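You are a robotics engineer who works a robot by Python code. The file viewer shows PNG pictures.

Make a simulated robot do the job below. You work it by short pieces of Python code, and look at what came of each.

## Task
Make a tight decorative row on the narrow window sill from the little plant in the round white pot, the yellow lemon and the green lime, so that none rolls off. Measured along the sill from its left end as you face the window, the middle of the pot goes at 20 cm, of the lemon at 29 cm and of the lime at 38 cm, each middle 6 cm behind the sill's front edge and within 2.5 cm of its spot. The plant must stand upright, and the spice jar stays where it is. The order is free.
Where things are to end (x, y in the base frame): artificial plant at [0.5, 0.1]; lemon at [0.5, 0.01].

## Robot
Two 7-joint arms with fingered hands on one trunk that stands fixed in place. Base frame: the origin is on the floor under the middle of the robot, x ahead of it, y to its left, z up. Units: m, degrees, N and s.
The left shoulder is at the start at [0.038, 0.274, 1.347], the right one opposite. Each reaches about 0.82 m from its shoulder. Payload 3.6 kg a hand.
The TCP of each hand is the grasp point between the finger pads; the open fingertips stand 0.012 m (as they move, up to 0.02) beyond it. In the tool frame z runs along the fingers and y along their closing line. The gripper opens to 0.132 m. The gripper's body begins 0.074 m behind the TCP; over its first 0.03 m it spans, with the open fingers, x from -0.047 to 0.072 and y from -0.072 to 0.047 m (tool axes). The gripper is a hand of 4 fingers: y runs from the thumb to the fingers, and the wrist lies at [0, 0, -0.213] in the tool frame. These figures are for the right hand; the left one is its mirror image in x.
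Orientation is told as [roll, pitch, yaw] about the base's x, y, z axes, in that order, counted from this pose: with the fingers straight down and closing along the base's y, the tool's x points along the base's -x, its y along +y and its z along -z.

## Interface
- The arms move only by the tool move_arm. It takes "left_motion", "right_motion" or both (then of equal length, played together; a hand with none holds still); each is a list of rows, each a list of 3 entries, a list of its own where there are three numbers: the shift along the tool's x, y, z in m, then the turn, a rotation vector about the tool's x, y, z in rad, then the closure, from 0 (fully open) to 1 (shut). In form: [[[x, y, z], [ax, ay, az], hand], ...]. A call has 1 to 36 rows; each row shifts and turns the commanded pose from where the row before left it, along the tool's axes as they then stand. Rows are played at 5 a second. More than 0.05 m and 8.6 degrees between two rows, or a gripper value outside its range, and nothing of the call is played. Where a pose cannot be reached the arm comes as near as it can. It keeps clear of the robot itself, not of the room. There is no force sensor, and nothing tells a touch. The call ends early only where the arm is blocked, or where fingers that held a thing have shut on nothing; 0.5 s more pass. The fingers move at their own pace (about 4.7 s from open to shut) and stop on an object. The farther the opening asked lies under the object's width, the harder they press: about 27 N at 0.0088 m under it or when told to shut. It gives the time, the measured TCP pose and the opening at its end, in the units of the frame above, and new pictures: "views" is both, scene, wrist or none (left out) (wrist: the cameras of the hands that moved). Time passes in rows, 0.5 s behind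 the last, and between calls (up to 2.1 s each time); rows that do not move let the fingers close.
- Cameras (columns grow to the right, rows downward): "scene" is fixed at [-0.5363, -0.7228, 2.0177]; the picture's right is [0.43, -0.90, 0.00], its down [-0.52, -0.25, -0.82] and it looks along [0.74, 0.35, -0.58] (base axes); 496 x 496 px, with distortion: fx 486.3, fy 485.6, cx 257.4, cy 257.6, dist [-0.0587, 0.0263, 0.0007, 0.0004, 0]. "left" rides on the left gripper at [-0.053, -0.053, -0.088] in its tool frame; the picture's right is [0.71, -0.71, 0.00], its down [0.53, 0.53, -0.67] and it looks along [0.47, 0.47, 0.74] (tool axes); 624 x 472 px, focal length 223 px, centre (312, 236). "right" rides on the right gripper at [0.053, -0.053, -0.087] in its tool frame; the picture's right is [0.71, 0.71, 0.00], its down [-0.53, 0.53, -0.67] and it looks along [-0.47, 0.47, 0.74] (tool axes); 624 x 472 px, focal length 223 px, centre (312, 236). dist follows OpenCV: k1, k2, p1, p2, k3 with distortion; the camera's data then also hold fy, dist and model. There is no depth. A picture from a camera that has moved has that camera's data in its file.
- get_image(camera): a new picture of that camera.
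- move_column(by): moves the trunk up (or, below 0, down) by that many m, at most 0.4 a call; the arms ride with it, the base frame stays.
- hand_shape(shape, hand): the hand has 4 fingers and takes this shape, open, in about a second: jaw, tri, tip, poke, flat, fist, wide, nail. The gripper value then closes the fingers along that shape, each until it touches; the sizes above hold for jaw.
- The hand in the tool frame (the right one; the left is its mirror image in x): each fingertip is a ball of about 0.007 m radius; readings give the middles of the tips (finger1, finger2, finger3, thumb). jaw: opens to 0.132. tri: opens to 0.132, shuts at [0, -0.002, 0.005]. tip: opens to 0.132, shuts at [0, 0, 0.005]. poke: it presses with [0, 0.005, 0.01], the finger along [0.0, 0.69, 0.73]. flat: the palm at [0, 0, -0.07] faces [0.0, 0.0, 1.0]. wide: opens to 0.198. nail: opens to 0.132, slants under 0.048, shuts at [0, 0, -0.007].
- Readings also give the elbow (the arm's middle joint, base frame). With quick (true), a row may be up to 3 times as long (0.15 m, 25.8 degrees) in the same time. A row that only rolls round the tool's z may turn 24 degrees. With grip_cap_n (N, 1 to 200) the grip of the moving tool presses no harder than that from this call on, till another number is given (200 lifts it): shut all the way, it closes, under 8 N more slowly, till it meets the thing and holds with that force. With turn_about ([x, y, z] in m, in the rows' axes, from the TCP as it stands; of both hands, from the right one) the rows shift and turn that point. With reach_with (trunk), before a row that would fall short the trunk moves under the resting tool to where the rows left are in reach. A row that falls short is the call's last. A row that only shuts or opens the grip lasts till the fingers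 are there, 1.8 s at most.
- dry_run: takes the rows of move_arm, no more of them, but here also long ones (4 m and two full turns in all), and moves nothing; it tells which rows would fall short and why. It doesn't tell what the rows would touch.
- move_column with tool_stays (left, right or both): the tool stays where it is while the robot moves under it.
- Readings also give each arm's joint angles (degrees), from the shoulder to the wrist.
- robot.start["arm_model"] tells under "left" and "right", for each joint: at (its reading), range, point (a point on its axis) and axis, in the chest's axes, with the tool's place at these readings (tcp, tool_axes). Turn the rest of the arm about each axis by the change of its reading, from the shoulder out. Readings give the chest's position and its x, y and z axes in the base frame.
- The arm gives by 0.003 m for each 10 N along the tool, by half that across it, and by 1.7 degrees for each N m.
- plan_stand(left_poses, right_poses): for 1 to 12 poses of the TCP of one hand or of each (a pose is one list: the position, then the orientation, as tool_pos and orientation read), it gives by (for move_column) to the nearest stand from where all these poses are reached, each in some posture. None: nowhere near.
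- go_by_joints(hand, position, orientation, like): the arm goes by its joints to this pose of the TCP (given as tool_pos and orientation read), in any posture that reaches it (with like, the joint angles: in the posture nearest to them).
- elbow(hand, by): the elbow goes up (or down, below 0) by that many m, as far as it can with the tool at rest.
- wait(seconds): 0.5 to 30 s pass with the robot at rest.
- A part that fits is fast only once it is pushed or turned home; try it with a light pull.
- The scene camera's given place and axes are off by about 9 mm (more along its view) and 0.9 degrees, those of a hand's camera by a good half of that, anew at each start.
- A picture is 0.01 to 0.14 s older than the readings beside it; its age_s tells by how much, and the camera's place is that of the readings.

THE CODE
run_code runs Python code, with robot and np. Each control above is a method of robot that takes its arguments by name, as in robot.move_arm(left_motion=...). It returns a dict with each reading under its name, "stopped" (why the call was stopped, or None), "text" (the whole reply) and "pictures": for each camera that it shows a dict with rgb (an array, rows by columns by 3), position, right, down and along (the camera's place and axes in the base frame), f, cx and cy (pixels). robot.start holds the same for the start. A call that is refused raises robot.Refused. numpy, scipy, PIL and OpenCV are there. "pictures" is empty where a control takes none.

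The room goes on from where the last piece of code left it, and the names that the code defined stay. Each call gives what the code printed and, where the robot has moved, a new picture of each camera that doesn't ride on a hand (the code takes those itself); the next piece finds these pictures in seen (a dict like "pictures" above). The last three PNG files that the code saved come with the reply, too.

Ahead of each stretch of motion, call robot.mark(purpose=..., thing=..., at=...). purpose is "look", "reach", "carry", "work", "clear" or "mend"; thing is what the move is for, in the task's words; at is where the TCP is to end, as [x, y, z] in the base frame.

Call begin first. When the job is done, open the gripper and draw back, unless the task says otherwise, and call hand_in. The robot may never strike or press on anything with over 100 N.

Request:
begin()

```text
The code runs in /workdir/runs/start0.
t: 0.0
left_tool_pos: [0.4183, -0.0021, 1.2824]
left_orientation: [0.0, 0.0, 0.1]
left_finger_gap: 0.132
left_shape: jaw
left_fingertips: [[-0.0728, -0.0002, 0.0051], [0.0006, 0.0734, 0.0058], [0.0726, 0.0005, 0.0049], [0.0, -0.0729, 0.0042]]
left_joint angles: [120.7, 29.6, -90.0, 81.3, -55.7, 84.2, -18.1]
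left_elbow: [0.3078, 0.2624, 1.509]
right_tool_pos: [0.2938, -0.3011, 1.3501]
right_orientation: [0.0, -0.1, 0.0]
right_finger_gap: 0.132
right_shape: jaw
right_fingertips: [[0.0717, 0.0001, 0.0046], [0.0001, 0.0715, 0.0052], [-0.0719, 0.0003, 0.0057], [0.0001, -0.0734, 0.0053]]
right_joint angles: [-4.9, 139.9, 33.3, 115.9, -35.8, 85.4, 130.0]
right_elbow: [0.0612, -0.472, 1.5627]
trunk travel left (down, up): [-0.593, 0.082]
chest position: [0.0016, -0.0008, 1.3161]
chest axes: [[1.0, 0.0004, -0.0024], [-0.0004, 1.0, 0.0], [0.0024, 0.0, 1.0]]
at 0 s; pictures: scene
```

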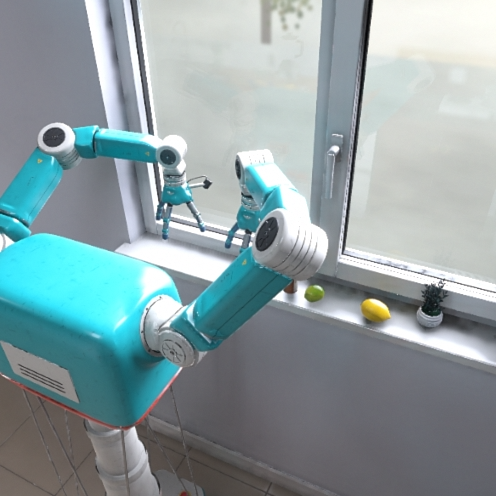

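```python
from PIL import Image
import cv2, json
print({k:v for k,v in robot.start.items() if k not in('pictures','text')})
P={}
for c in ['scene','left','right']:
    r=robot.get_image(camera=c)
    p=r['pictures'][c];P[c]=p
    print(c,{k:v for k,v in p.items() if k!='rgb'})
    im=Image.fromarray(p['rgb']); im.resize((im.width*2,im.height*2),Image.LANCZOS).save(c+'.png')
```

```text
{'stopped': None, 't': 0.0, 'left_tool_pos': [0.4183, -0.0021, 1.2824], 'left_orientation': [0.0, 0.0, 0.1], 'left_finger_gap': 0.132, 'left_shape': 'jaw', 'left_fingertips': [[-0.0728, -0.0002, 0.0051], [0.0006, 0.0734, 0.0058], [0.0726, 0.0005, 0.0049], [0.0, -0.0729, 0.0042]], 'left_joint angles': [120.7, 29.6, -90.0, 81.3, -55.7, 84.2, -18.1], 'left_elbow': [0.3078, 0.2624, 1.509], 'right_tool_pos': [0.2938, -0.3011, 1.3501], 'right_orientation': [0.0, -0.1, 0.0], 'right_finger_gap': 0.132, 'right_shape': 'jaw', 'right_fingertips': [[0.0717, 0.0001, 0.0046], [0.0001, 0.0715, 0.0052], [-0.0719, 0.0003, 0.0057], [0.0001, -0.0734, 0.0053]], 'right_joint angles': [-4.9, 139.9, 33.3, 115.9, -35.8, 85.4, 130.0], 'right_elbow': [0.0612, -0.472, 1.5627], 'trunk travel left (down, up)': [-0.593, 0.082], 'chest position': [0.0016, -0.0008, 1.3161], 'chest axes': [[1.0, 0.0004, -0.0024], [-0.0004, 1.0, 0.0], [0.0024, 0.0, 1.0]], 'arm_model': {'left': {'at': [120.69, 29.63, -90.04, 81.33, -55.75, 84.19, -18.13], 'range': [[-66.0, 170.0], [-23.0, 147.0], [-147.0, 147.0], [2.0, 144.0], [-164.0, 164.0], [-115.0, 115.0], [-172.0, 172.0]], 'point': [[0.0191, 0.2146, 0.0015], [0.0364, 0.2737, 0.0305], [0.1149, 0.2792, 0.0811], [0.3037, 0.2638, 0.1937], [0.3556, 0.1827, 0.2009], [0.4164, -0.0025, 0.1812], [0.4165, -0.0025, 0.1262]], 'axis': [[0.0002, -0.9554, -0.2955], [-0.5109, -0.2541, 0.8212], [-0.8394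, -0.0587, -0.5403], [0.5108, 0.2548, -0.8211], [-0.3103, 0.9454, 0.1003], [0.9502, 0.3116, 0.0023], [-0.0025, 0.0002, 1.0]], 'slides': [False, False, False, False, False, False, False], 'tcp': [0.4169, -0.0025, -0.0317], 'tool_axes': [[-1.0, -0.0005, -0.0025], [-0.0005, 1.0, -0.0002], [0.0025, -0.0002, -1.0]]}, 'right': {'at': [-4.91, 139.87, 33.28, 115.9, -35.76, 85.35, 130.01], 'range': [[-66.0, 170.0], [-23.0, 147.0], [-147.0, 147.0], [2.0, 144.0], [-164.0, 164.0], [-115.0, 115.0], [-172.0, 172.0]], 'point': [[0.0191, -0.2145, 0.0015], [0.0174, -0.2825, 0.0016], [0.0216, -0.3429, 0.073], [0.0571, -0.4722, 0.2478], [0.1398, -0.4251, 0.2643], [0.2896, -0.2998, 0.2492], [0.2898, -0.2998, 0.1942]], 'axis': [[-0.0002, -0.9553, 0.2956], [-0.9964, 0.0253, 0.0811], [0.0457, -0.6451, 0.7627], [-0.4869, 0.6523, 0.5809], [0.7647, 0.6397, -0.0774], [-0.6418, 0.7669, -0.0021], [0.0042, 0.0007, -1.0]], 'slides': [False, False, False, False, False, False, False], 'tcp': [0.2905, -0.2997, 0.0363], 'tool_axes': [[-1.0, 0.0014, -0.0042], [0.0014, 1.0, 0.0007], [0.0042, 0.0007, -1.0]]}}}
scene {'position': array([-0.5363, -0.7228,  2.0177]), 'right': array([ 0.4277, -0.9039,  0.    ]), 'down': array([-0.5204, -0.2462, -0.8177]), 'along': array([ 0.7391,  0.3497, -0.5757]), 'f': 486.3, 'cx': 257.4, 'cy': 257.6, 'fy': 485.6, 'dist': array([-0.0587,  0.0263,  0.0007,  0.0004,  0.    ]), 'model': 'radial', 'age_s': 0.092}
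left {'position': array([ 0.4728, -0.0569,  1.3698]), 'right': array([-7.053e-01, -7.089e-01,  5.000e-04]), 'down': array([-0.5265,  0.5243,  0.6692]), 'along': array([-0.4747,  0.4717, -0.743 ]), 'f': 222.6, 'cx': 312.0, 'cy': 236.0, 'age_s': 0.046}
right {'position': array([ 0.2399, -0.3522,  1.4382]), 'right': array([-0.7069,  0.7074,  0.0008]), 'down': array([0.5255, 0.5245, 0.6699]), 'along': array([ 0.4735,  0.4739, -0.7425]), 'f': 222.6, 'cx': 312.0, 'cy': 236.0, 'age_s': 0.053}
at 0 s; pictures: scene.png, left.png, right.png
```

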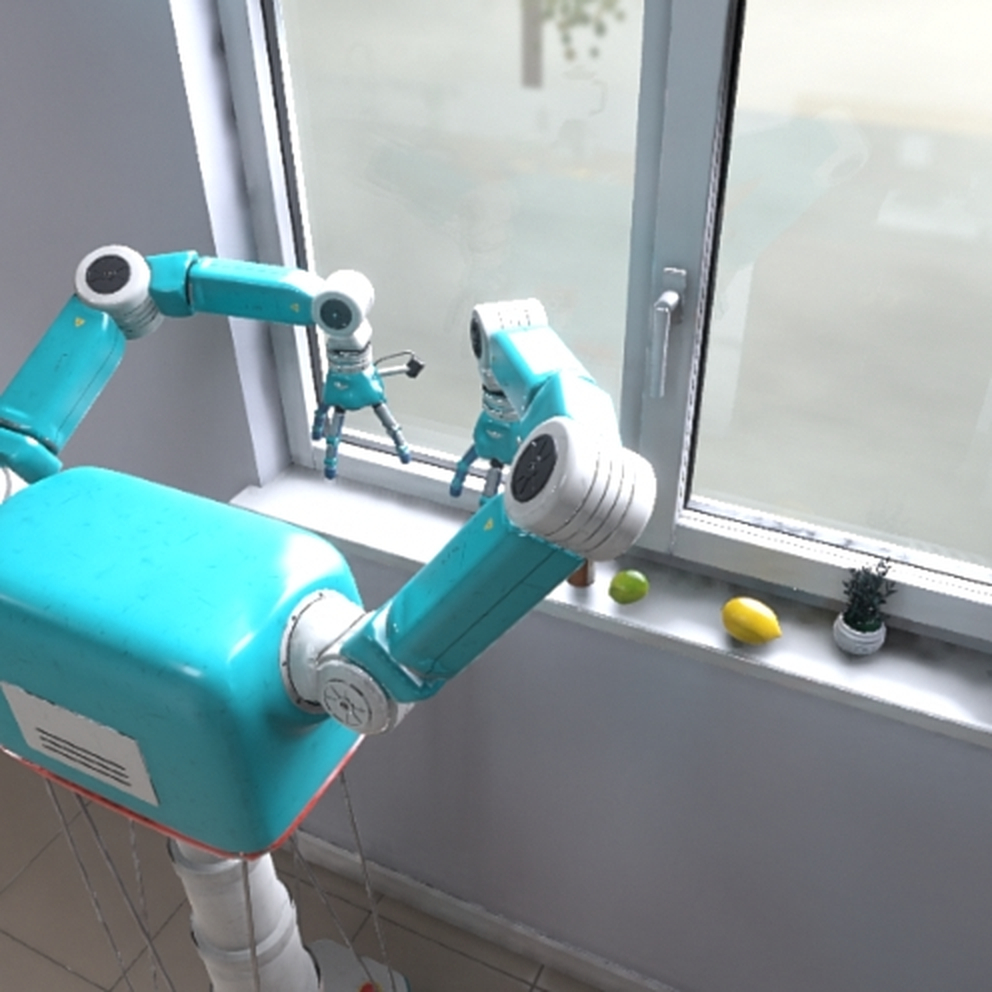

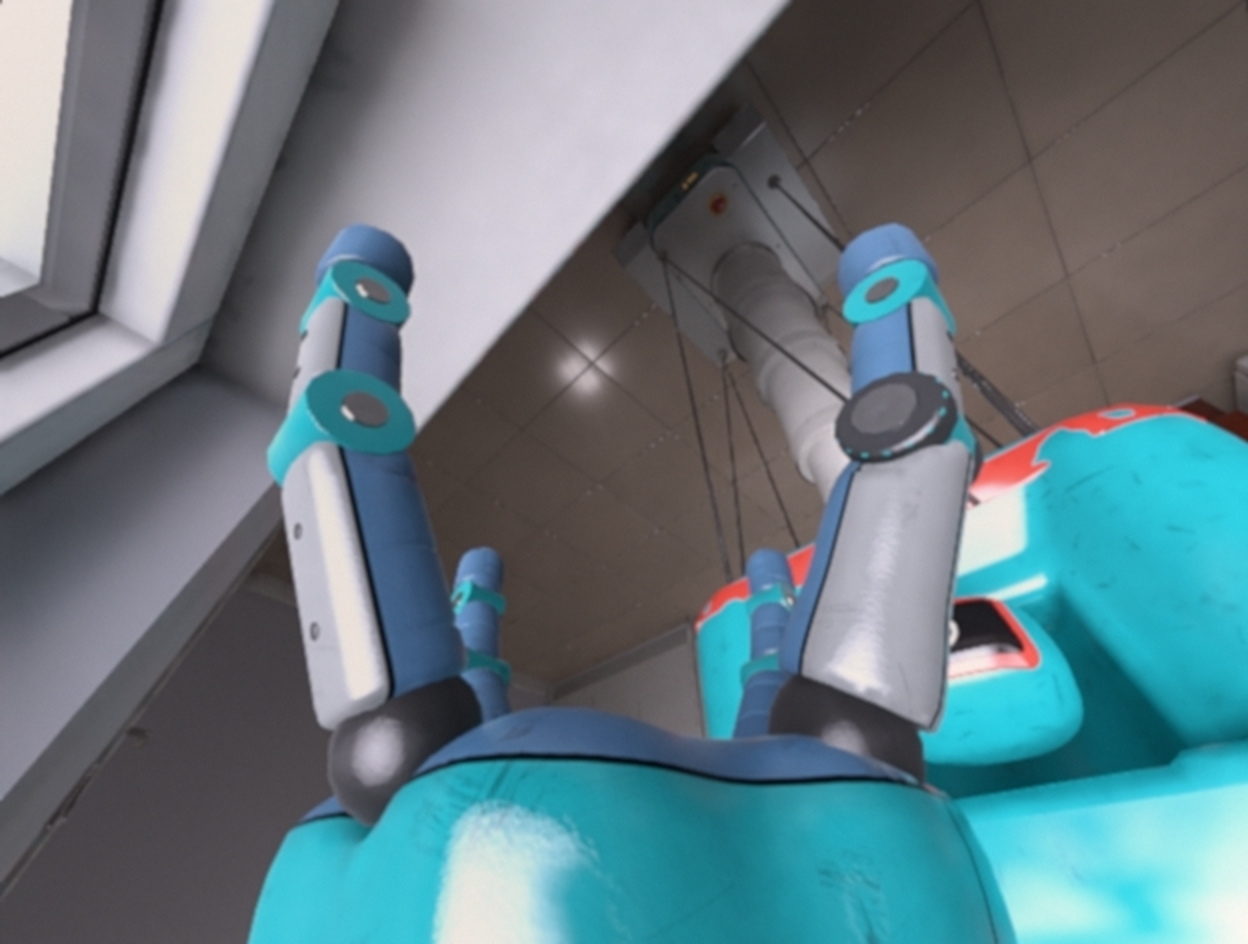

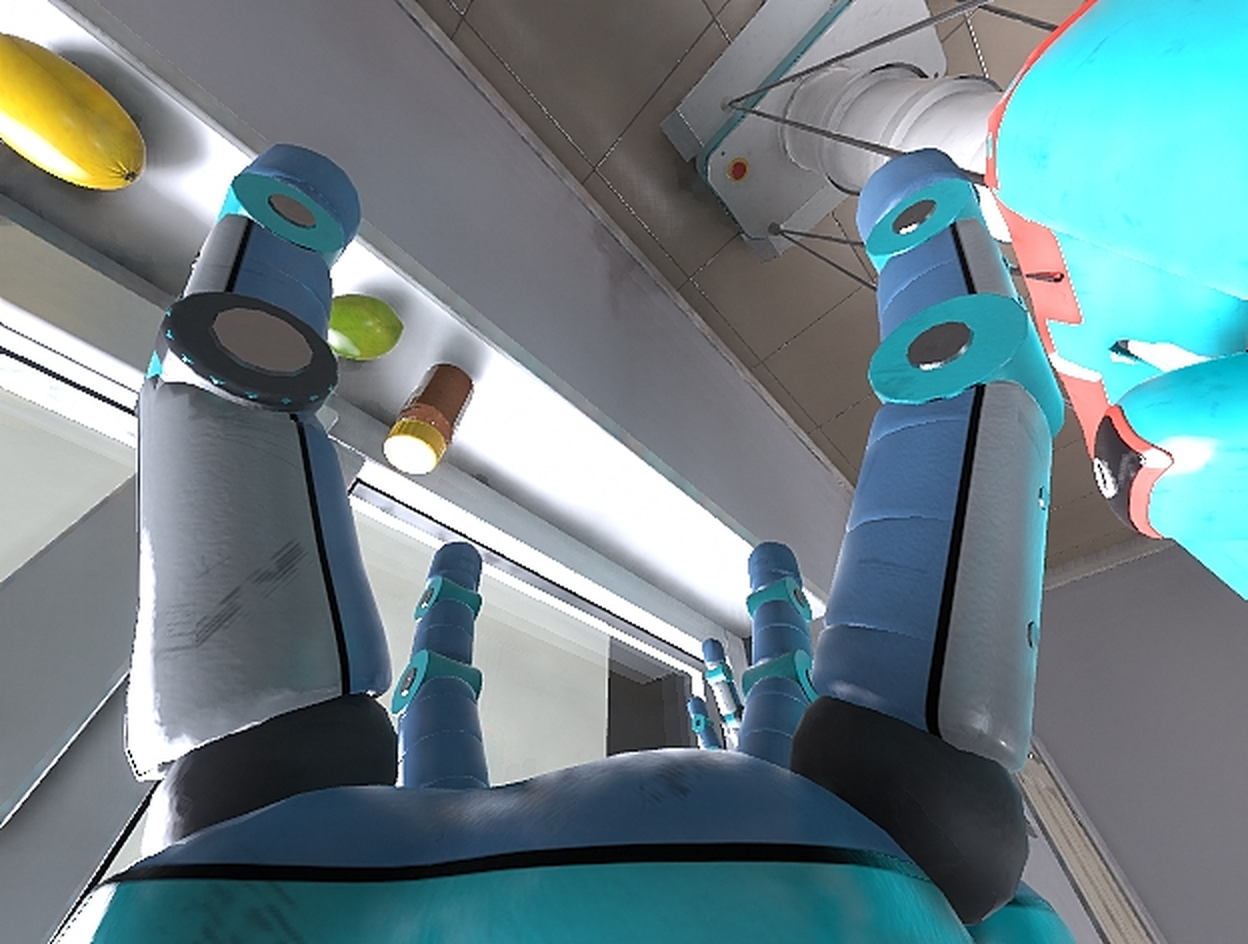

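```python
def ray(p,u,v):
    if 'dist' in p:
        K=np.array([[p['f'],0,p['cx']],[0,p['fy'],p['cy']],[0,0,1]])
        x,y=cv2.undistortPoints(np.array([[[u,v]]],float),K,np.array(p['dist']))[0,0]
    else: x,y=(u-p['cx'])/p['f'],(v-p['cy'])/p['f']
    d=x*np.array(p['right'])+y*np.array(p['down'])+np.array(p['along'])
    return np.array(p['position']),d/np.linalg.norm(d)
def hit(p,u,v,ax,val):
    o,d=ray(p,u,v); return o+d*(val-o[ax])/d[ax]
def proj(p,X):
    X=np.atleast_2d(X)-np.array(p['position'])
    c=np.stack([X@p['right'],X@p['down'],X@p['along']],1)
    if 'dist' in p:
        K=np.array([[p['f'],0,p['cx']],[0,p['fy'],p['cy']],[0,0,1]])
        return cv2.projectPoints(c,np.zeros(3),np.zeros(3),K,np.array(p['dist']))[0][:,0]
    return c[:,:2]/c[:,2:]*p['f']+[p['cx'],p['cy']]
def tri(*obs):
    A=np.zeros((3,3));b=np.zeros(3);R=[]
    for p,u,v in obs:
        o,d=ray(p,u,v);M=np.eye(3)-np.outer(d,d);A+=M;b+=M@o;R.append((o,M))
    X=np.linalg.solve(A,b)
    return X,[np.linalg.norm(M@(X-o)) for o,M in R]
def crop(p,u0,v0,u1,v1,s,name):
    im=Image.fromarray(p['rgb']).crop((u0,v0,u1,v1)).resize(((u1-u0)*s,(v1-v0)*s),Image.BICUBIC); im.save(name)
np.set_printoptions(precision=4,suppress=True)
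S,L,Rr=P['scene'],P['left'],P['right']
for u,v in [(115,250),(280,300),(400,340),(495,366)]: print('scene',hit(S,u,v,0,0.44))
for u,v in [(395,0),(210,212)]: print('left',hit(L,u,v,0,0.44))
for u,v in [(50,19),(240,170),(400,292)]: print('right',hit(Rr,u,v,0,0.44))
print('lime',tri((S,314,293),(Rr,180,163)))
print('lemon',tri((S,375,310),(Rr,28,56)))
crop(S,270,260,470,360,6,'a.png');crop(S,90,200,270,310,6,'b.png');crop(Rr,0,0,280,260,4,'c.png')
```

```text
scene [0.44   0.2508 1.1335]
scene [ 0.44   -0.3312  1.1323]
scene [ 0.44   -0.6711  1.1184]
scene [ 0.44   -0.9032  1.1264]
left [ 0.44   -0.1206  1.1044]
left [0.44   0.1993 1.0875]
right [ 0.44   -0.5717  1.0859]
right [ 0.44   -0.3194  1.0934]
right [0.44   0.1909 1.0864]
lime (array([ 0.4866, -0.4008,  1.1331]), [np.float64(0.017943859742245074), np.float64(0.017943859742244987)])
lemon (array([ 0.4968, -0.5783,  1.1212]), [np.float64(0.01960102402316908), np.float64(0.019601024023168913)])
at 0 s; pictures: a.png, b.png, c.png
```

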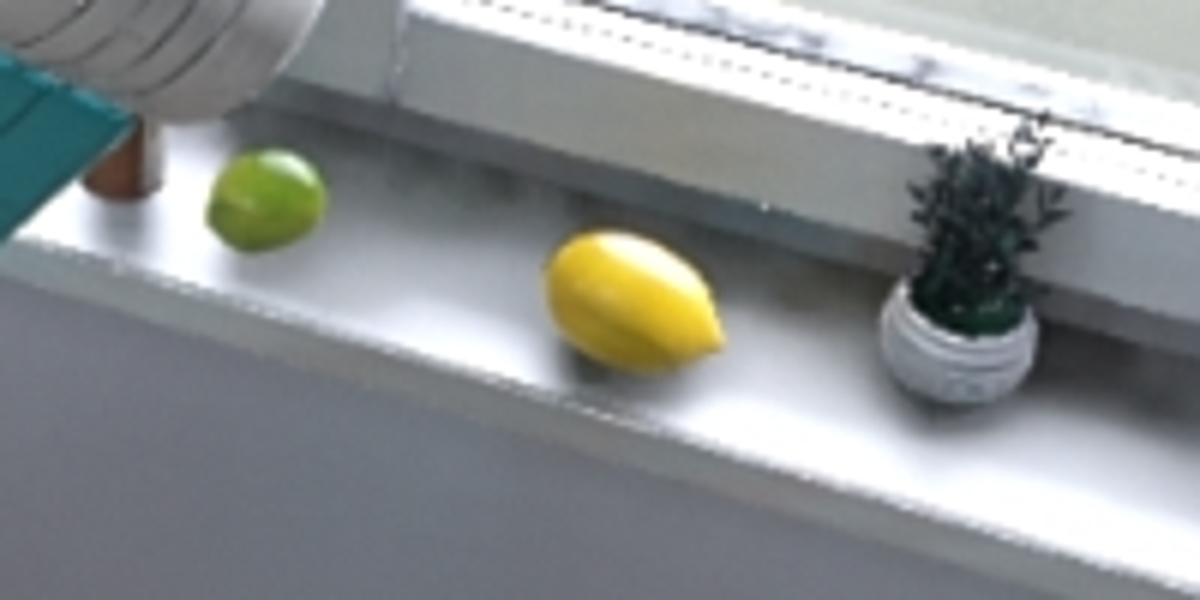

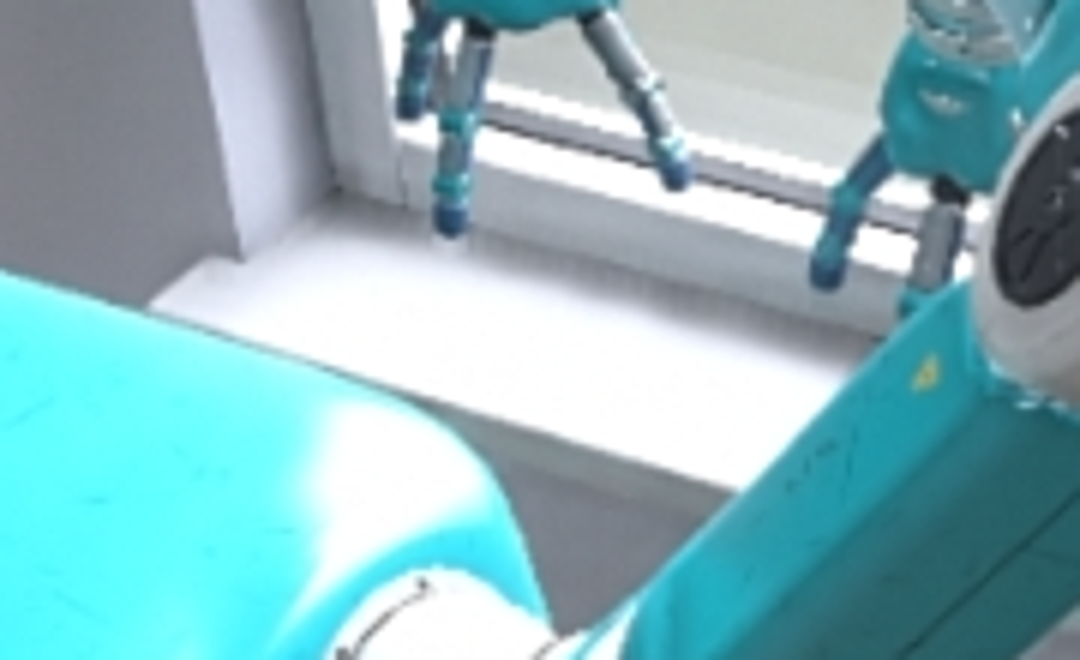

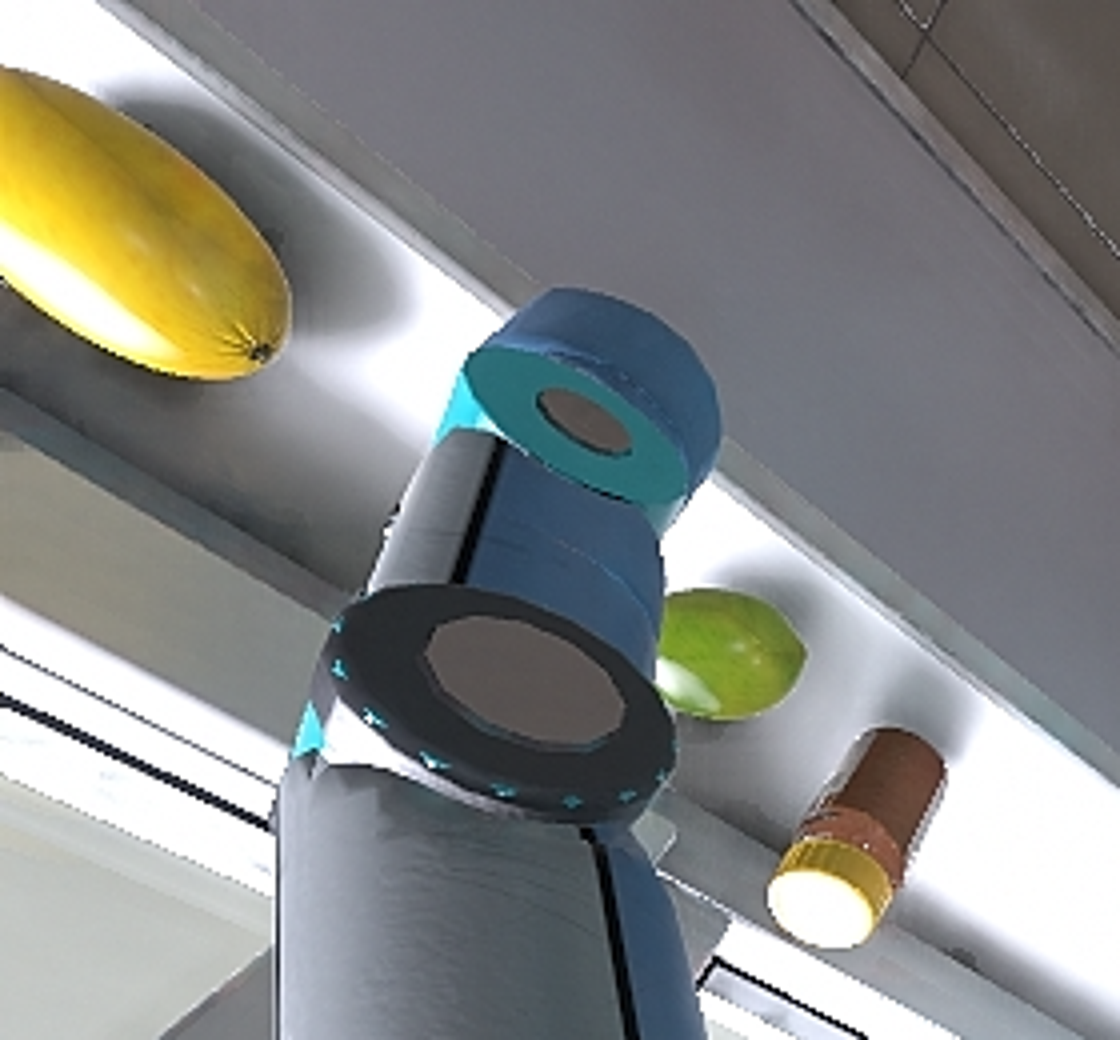

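```python
from scipy.spatial.transform import Rotation as Ro
from PIL import ImageDraw
R0=np.diag([-1.,1,-1])
def Rof(o): return Ro.from_euler('xyz',o,degrees=True).as_matrix()@R0
def oof(R): return Ro.from_matrix(R@R0.T).as_euler('xyz',degrees=True)
st=robot.start
def tips(r,h): return np.array(r[h+'_tool_pos'])+np.array(r[h+'_fingertips'])@Rof(r[h+'_orientation']).T
def over(p,pts,box,s,name):
    u0,v0,u1,v1=box
    im=Image.fromarray(p['rgb']).crop(box).resize(((u1-u0)*s,(v1-v0)*s),Image.BICUBIC);d=ImageDraw.Draw(im)
    for u,v in proj(p,pts):
        x,y=(u+.5-u0)*s,(v+.5-v0)*s; d.ellipse((x-3,y-3,x+3,y+3),outline='red')
    im.save(name)
pts=np.vstack([tips(st,'left'),tips(st,'right'),st['left_elbow'],st['right_elbow'],np.array(st['left_tool_pos'])+[0,0,.213],np.array(st['right_tool_pos'])+[0,0,.213],L['position']])
print(proj(S,pts))
over(S,pts,(20,100,340,300),4,'a.png')
over(Rr,np.vstack([tips(st,'right'),tips(st,'left')]),(0,0,624,472),2,'b.png')
over(L,tips(st,'left'),(0,0,624,472),2,'c.png')
print(proj(Rr,tips(st,'right')),proj(L,tips(st,'left')))
```

```text
[[185.8359 221.6486]
 [150.8548 228.1149]
 [157.3059 246.2337]
 [194.0186 239.1623]
 [232.1428 280.3159]
 [219.778  256.2724]
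 [259.1577 248.3687]
 [274.7985 271.676 ]
 [ 55.7966 156.5743]
 [275.1319 257.2123]
 [163.8825 162.7044]
 [244.9972 179.8392]
 [196.2531 200.4974]]
[[439.9519 118.6655]
 [382.7975 279.8032]
 [235.641  279.9736]
 [169.6393 114.5074]] [[177.8272 124.9201]
 [237.806  284.4252]
 [384.5325 284.9608]
 [445.391  126.0165]]
at 0 s; pictures: a.png, b.png, c.png
```

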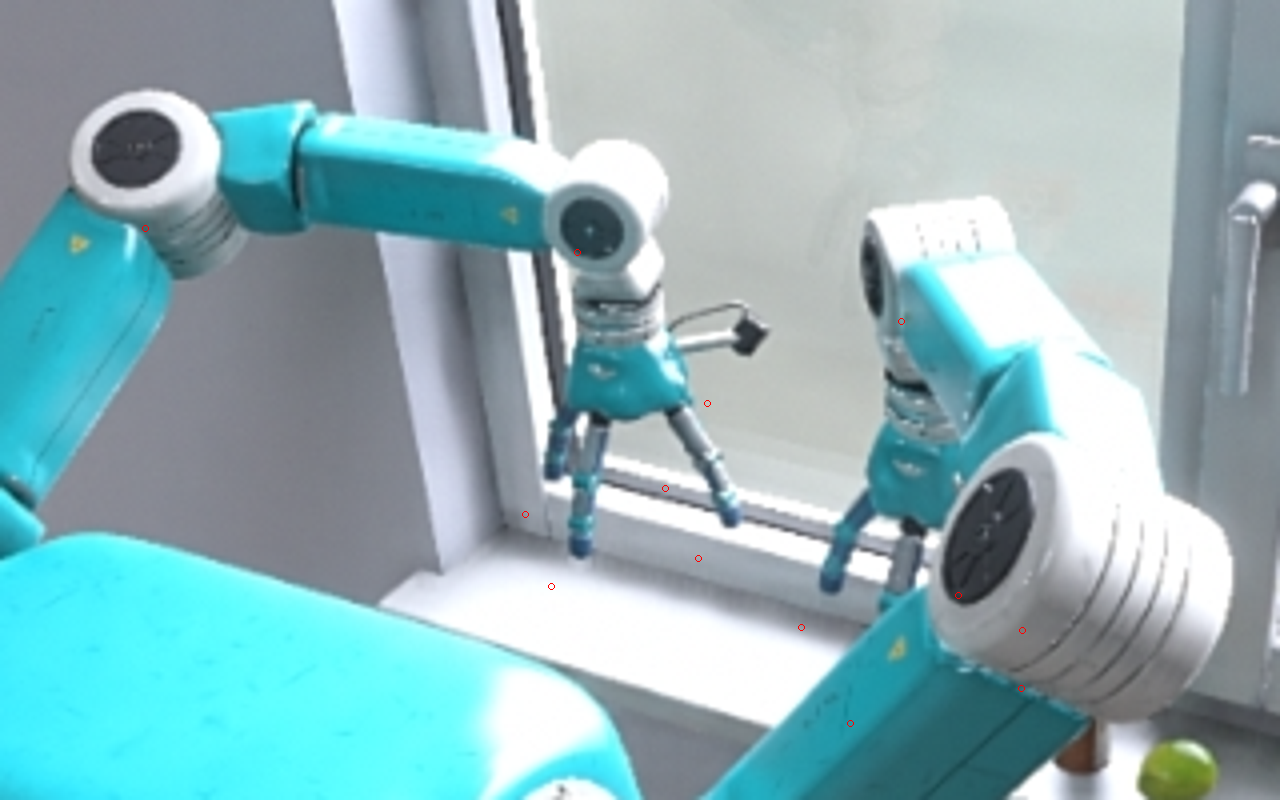

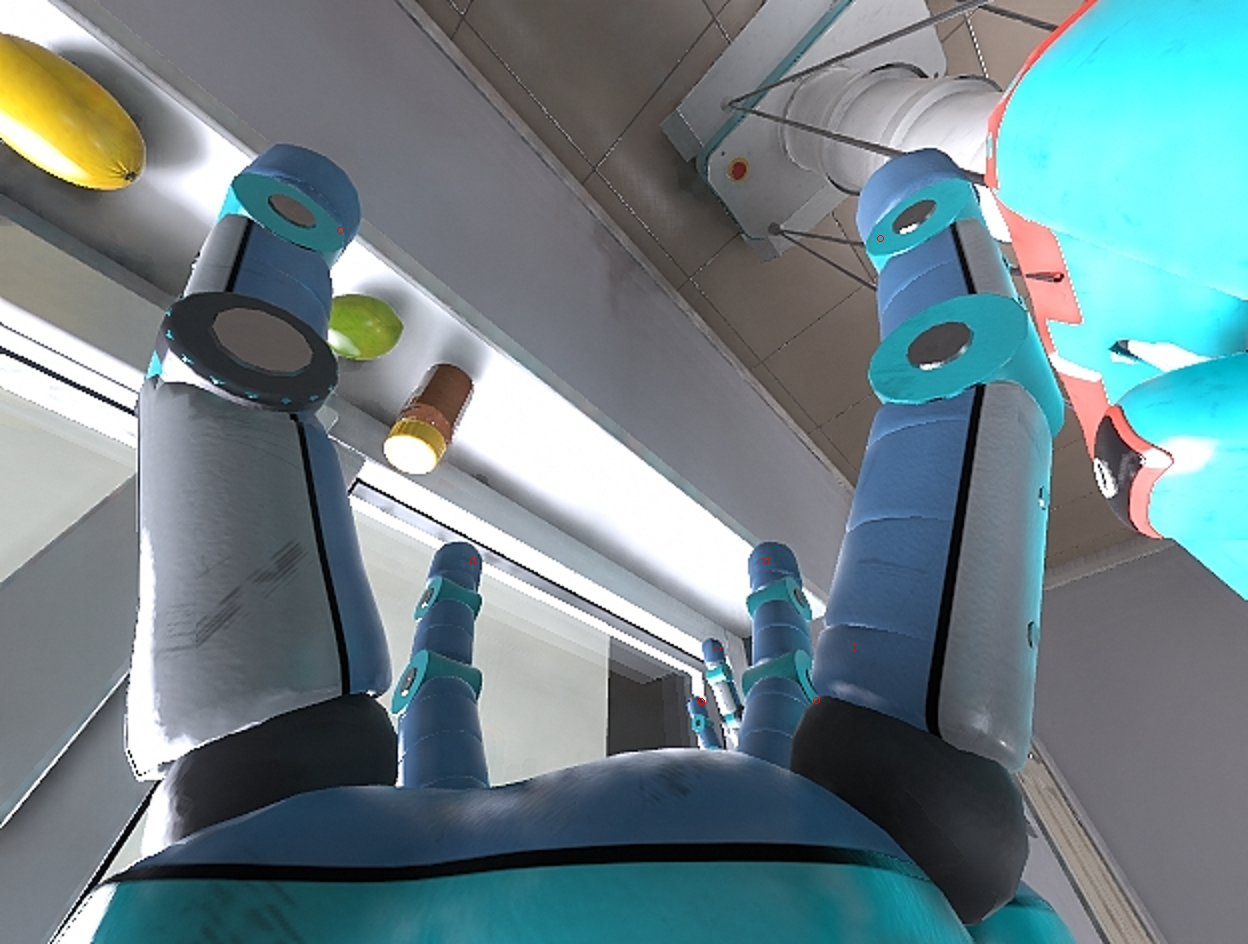

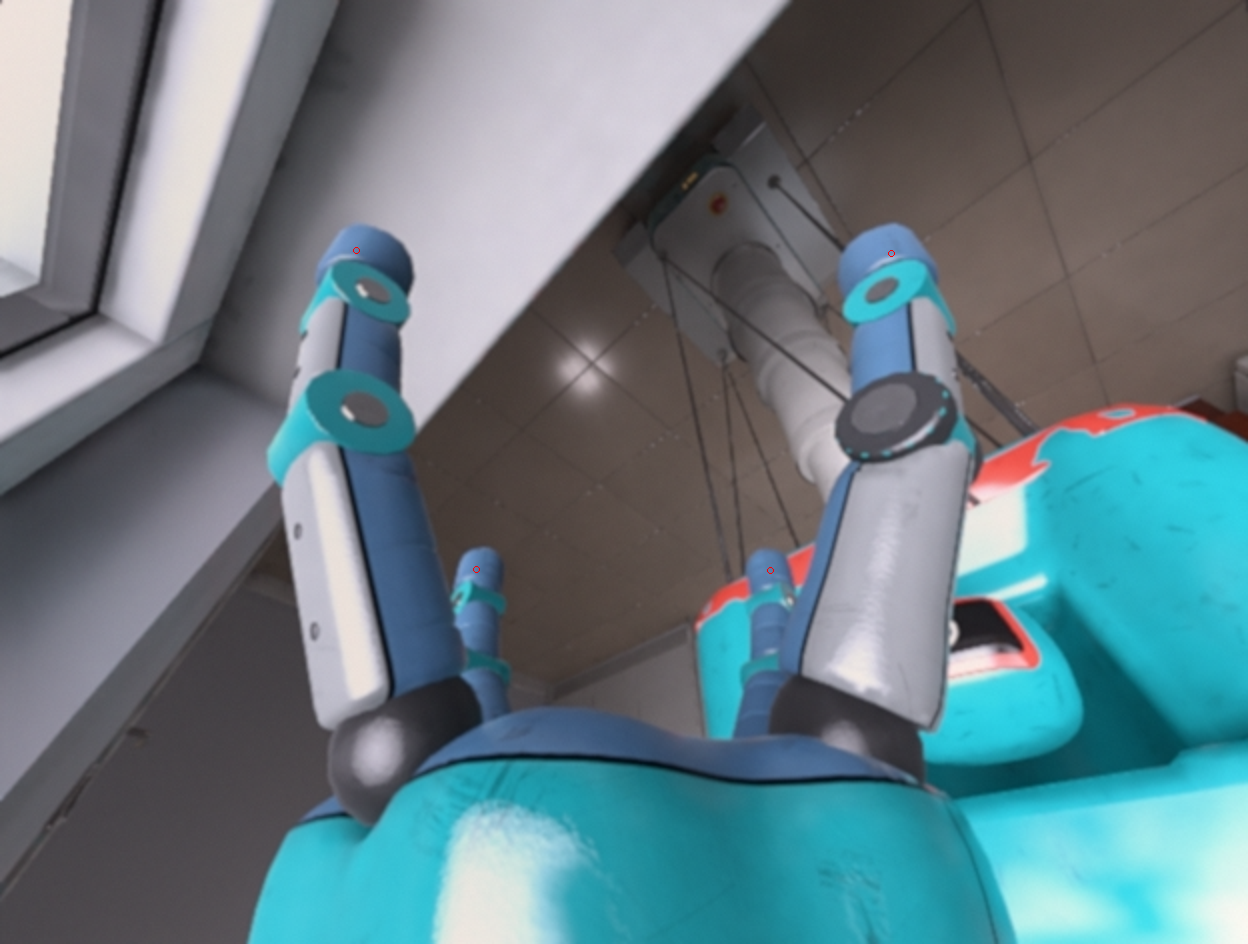

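```python
def grid(p,box,s,name,step=10,gam=1):
    u0,v0,u1,v1=box
    a=(255*(p['rgb']/255.)**gam).astype(np.uint8)
    im=Image.fromarray(a).crop(box).resize(((u1-u0)*s,(v1-v0)*s),Image.BICUBIC);d=ImageDraw.Draw(im)
    for u in range(-(-u0//step)*step,u1,step):
        d.text(((u+.5-u0)*s-8,0),str(u),fill='red')
        for v in range(-(-v0//step)*step,v1,step):
            x,y=(u+.5-u0)*s,(v+.5-v0)*s; d.ellipse((x-1,y-1,x+1,y+1),fill='red')
    for v in range(-(-v0//step)*step,v1,step): d.text((0,(v+.5-v0)*s-5),str(v),fill='red')
    im.save(name)
grid(S,(100,170,250,280),8,'a.png');grid(S,(270,120,400,320),6,'b.png');grid(L,(0,0,240,260),5,'c.png',20)
```

```text
at 0 s; pictures: a.png, b.png, c.png
```

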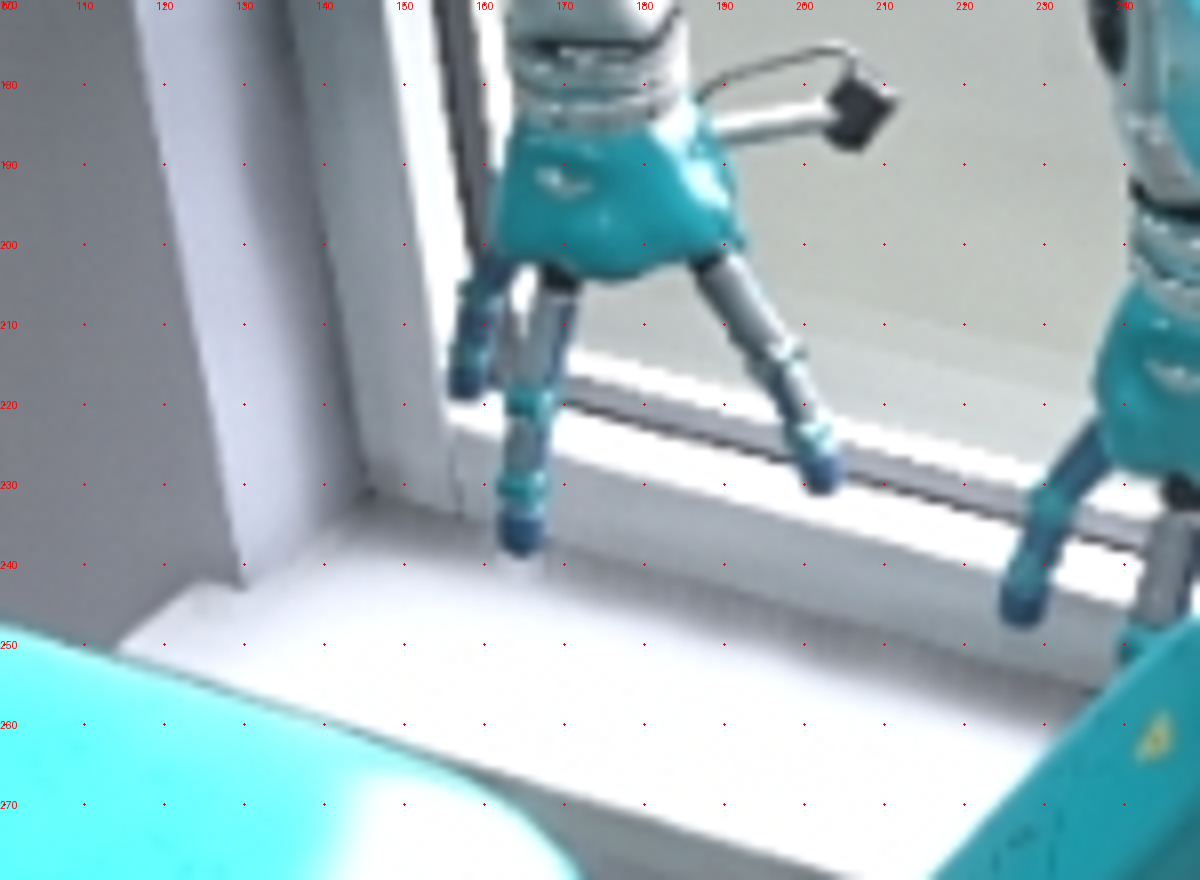

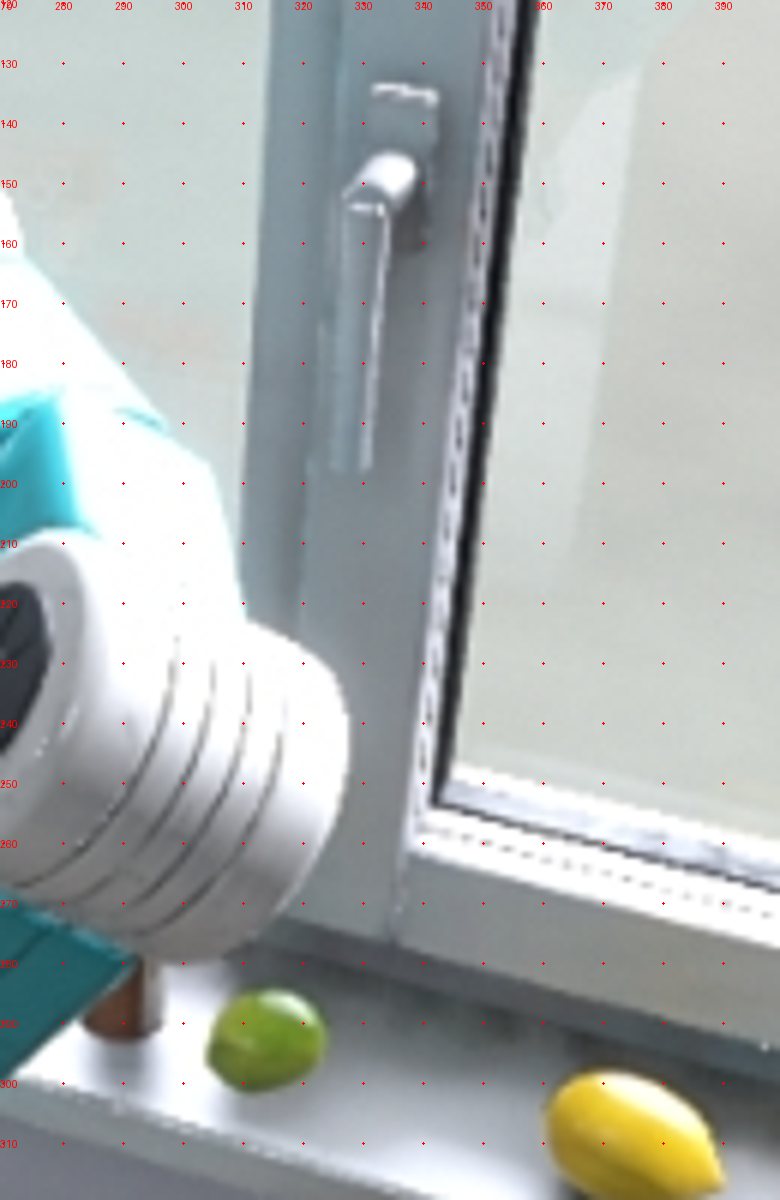

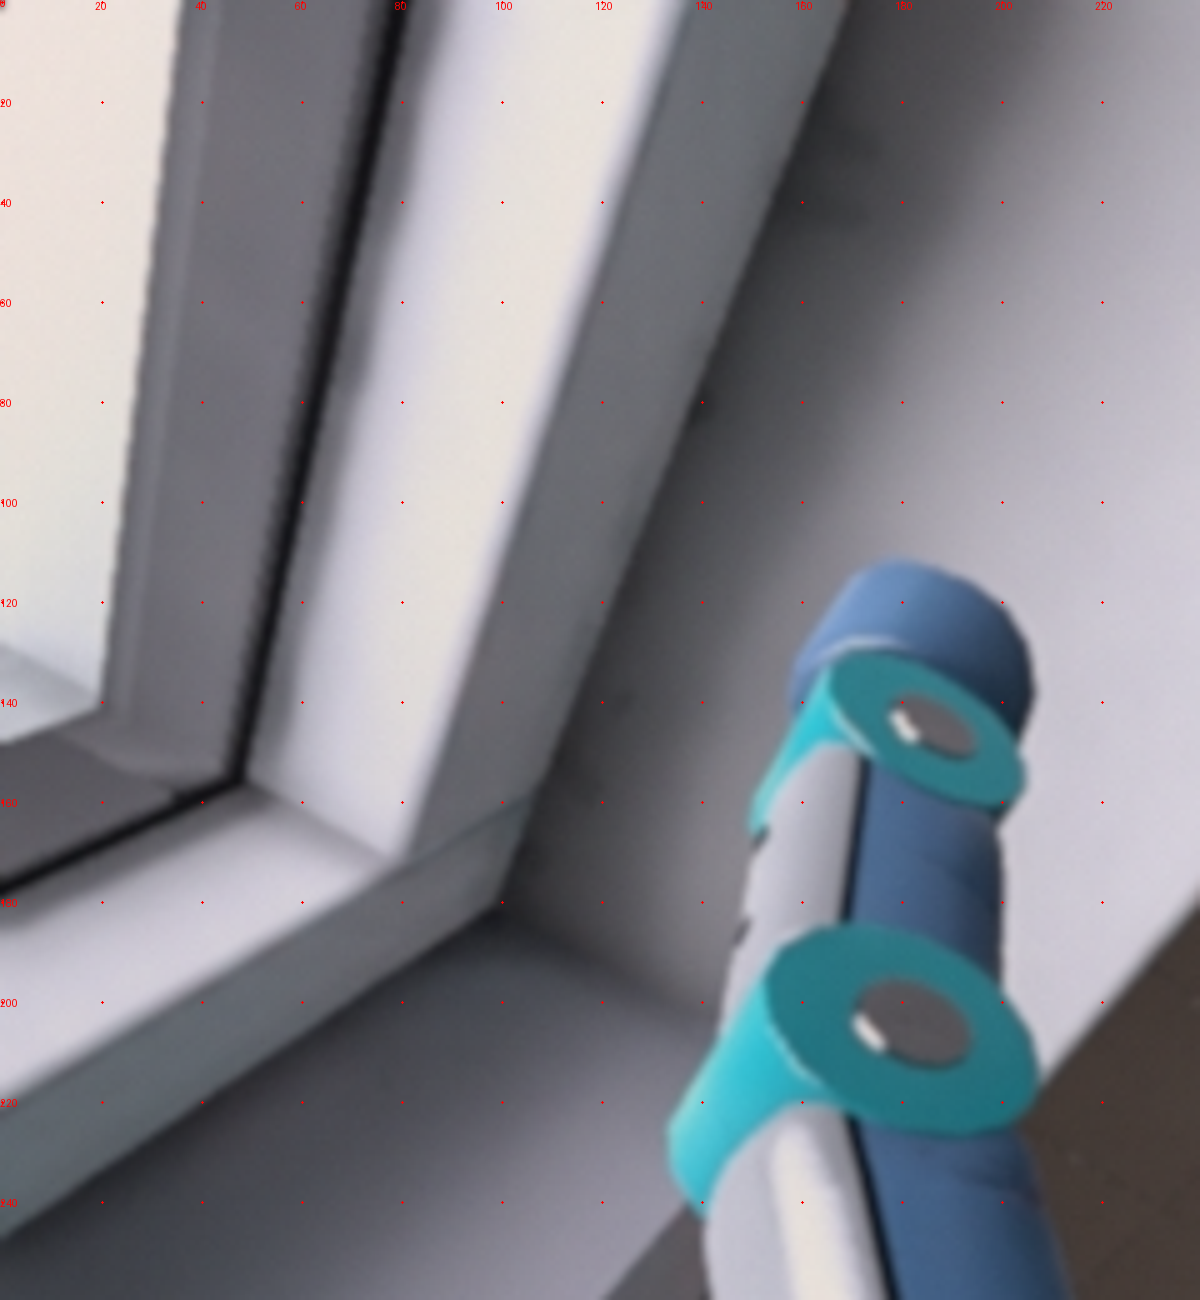

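```python
from scipy.ndimage import map_coordinates, gaussian_filter
from scipy.optimize import least_squares
def edge(p,a,b,n=8,w=4,sign=0):
    g=gaussian_filter(p['rgb'].astype(float).mean(2),0.7);a=np.array(a,float);b=np.array(b,float)
    t=(b-a)/np.linalg.norm(b-a);nn=np.array([-t[1],t[0]]);out=[]
    for s in np.linspace(0,1,n):
        c=a+s*(b-a);k=np.arange(-w,w+.01,.1)
        v=sum(map_coordinates(g,[(c+j*t)[1]+k*nn[1],(c+j*t)[0]+k*nn[0]],order=3,mode='nearest') for j in(-2,-1,0,1,2))
        d=np.gradient(v);i=np.argmax(abs(d) if sign==0 else sign*d);out.append(c+k[i]*nn)
    return np.array(out)
eS=np.vstack([edge(S,(165,267),(205,279),3,sign=-1),edge(S,(278,300),(345,321),3,sign=-1),edge(S,(410,340),(490,365),4,sign=-1)])
eL=edge(L,(388,6),(215,208),8)
eR=np.vstack([edge(Rr,(28,6),(120,75),4,sign=1),edge(Rr,(185,124),(370,268),6,sign=1)])
print(eS,eL,eR)
grid(Rr,(100,50,260,250),6,'a.png');grid(Rr,(340,50,540,390),4,'b.png',20);grid(L,(200,90,500,330),4,'c.png',20)
```

```text
[[165.0287 266.9042]
 [184.9713 273.0958]
 [204.9713 279.0958]
 [278.     300.    ]
 [311.171  311.5496]
 [345.1795 320.4275]
 [409.7316 340.859 ]
 [436.428  349.0969]
 [463.3035 356.7621]
 [490.179  364.4273]] [[388.3798   6.3252]
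 [363.6655  35.1824]
 [339.1031  64.1696]
 [314.3129  92.9617]
 [289.2188 121.4936]
 [264.4286 150.2857]
 [239.7902 179.2079]
 [214.8481 207.8699]] [[ 29.08     4.56  ]
 [ 59.3267  28.12  ]
 [ 89.5733  51.68  ]
 [122.04    72.28  ]
 [185.8599 122.8952]
 [222.5528 152.0898]
 [259.3685 181.1265]
 [296.1843 210.1633]
 [332.9386 239.2789]
 [369.7543 268.3156]]
at 0 s; pictures: a.png, b.png, c.png
```

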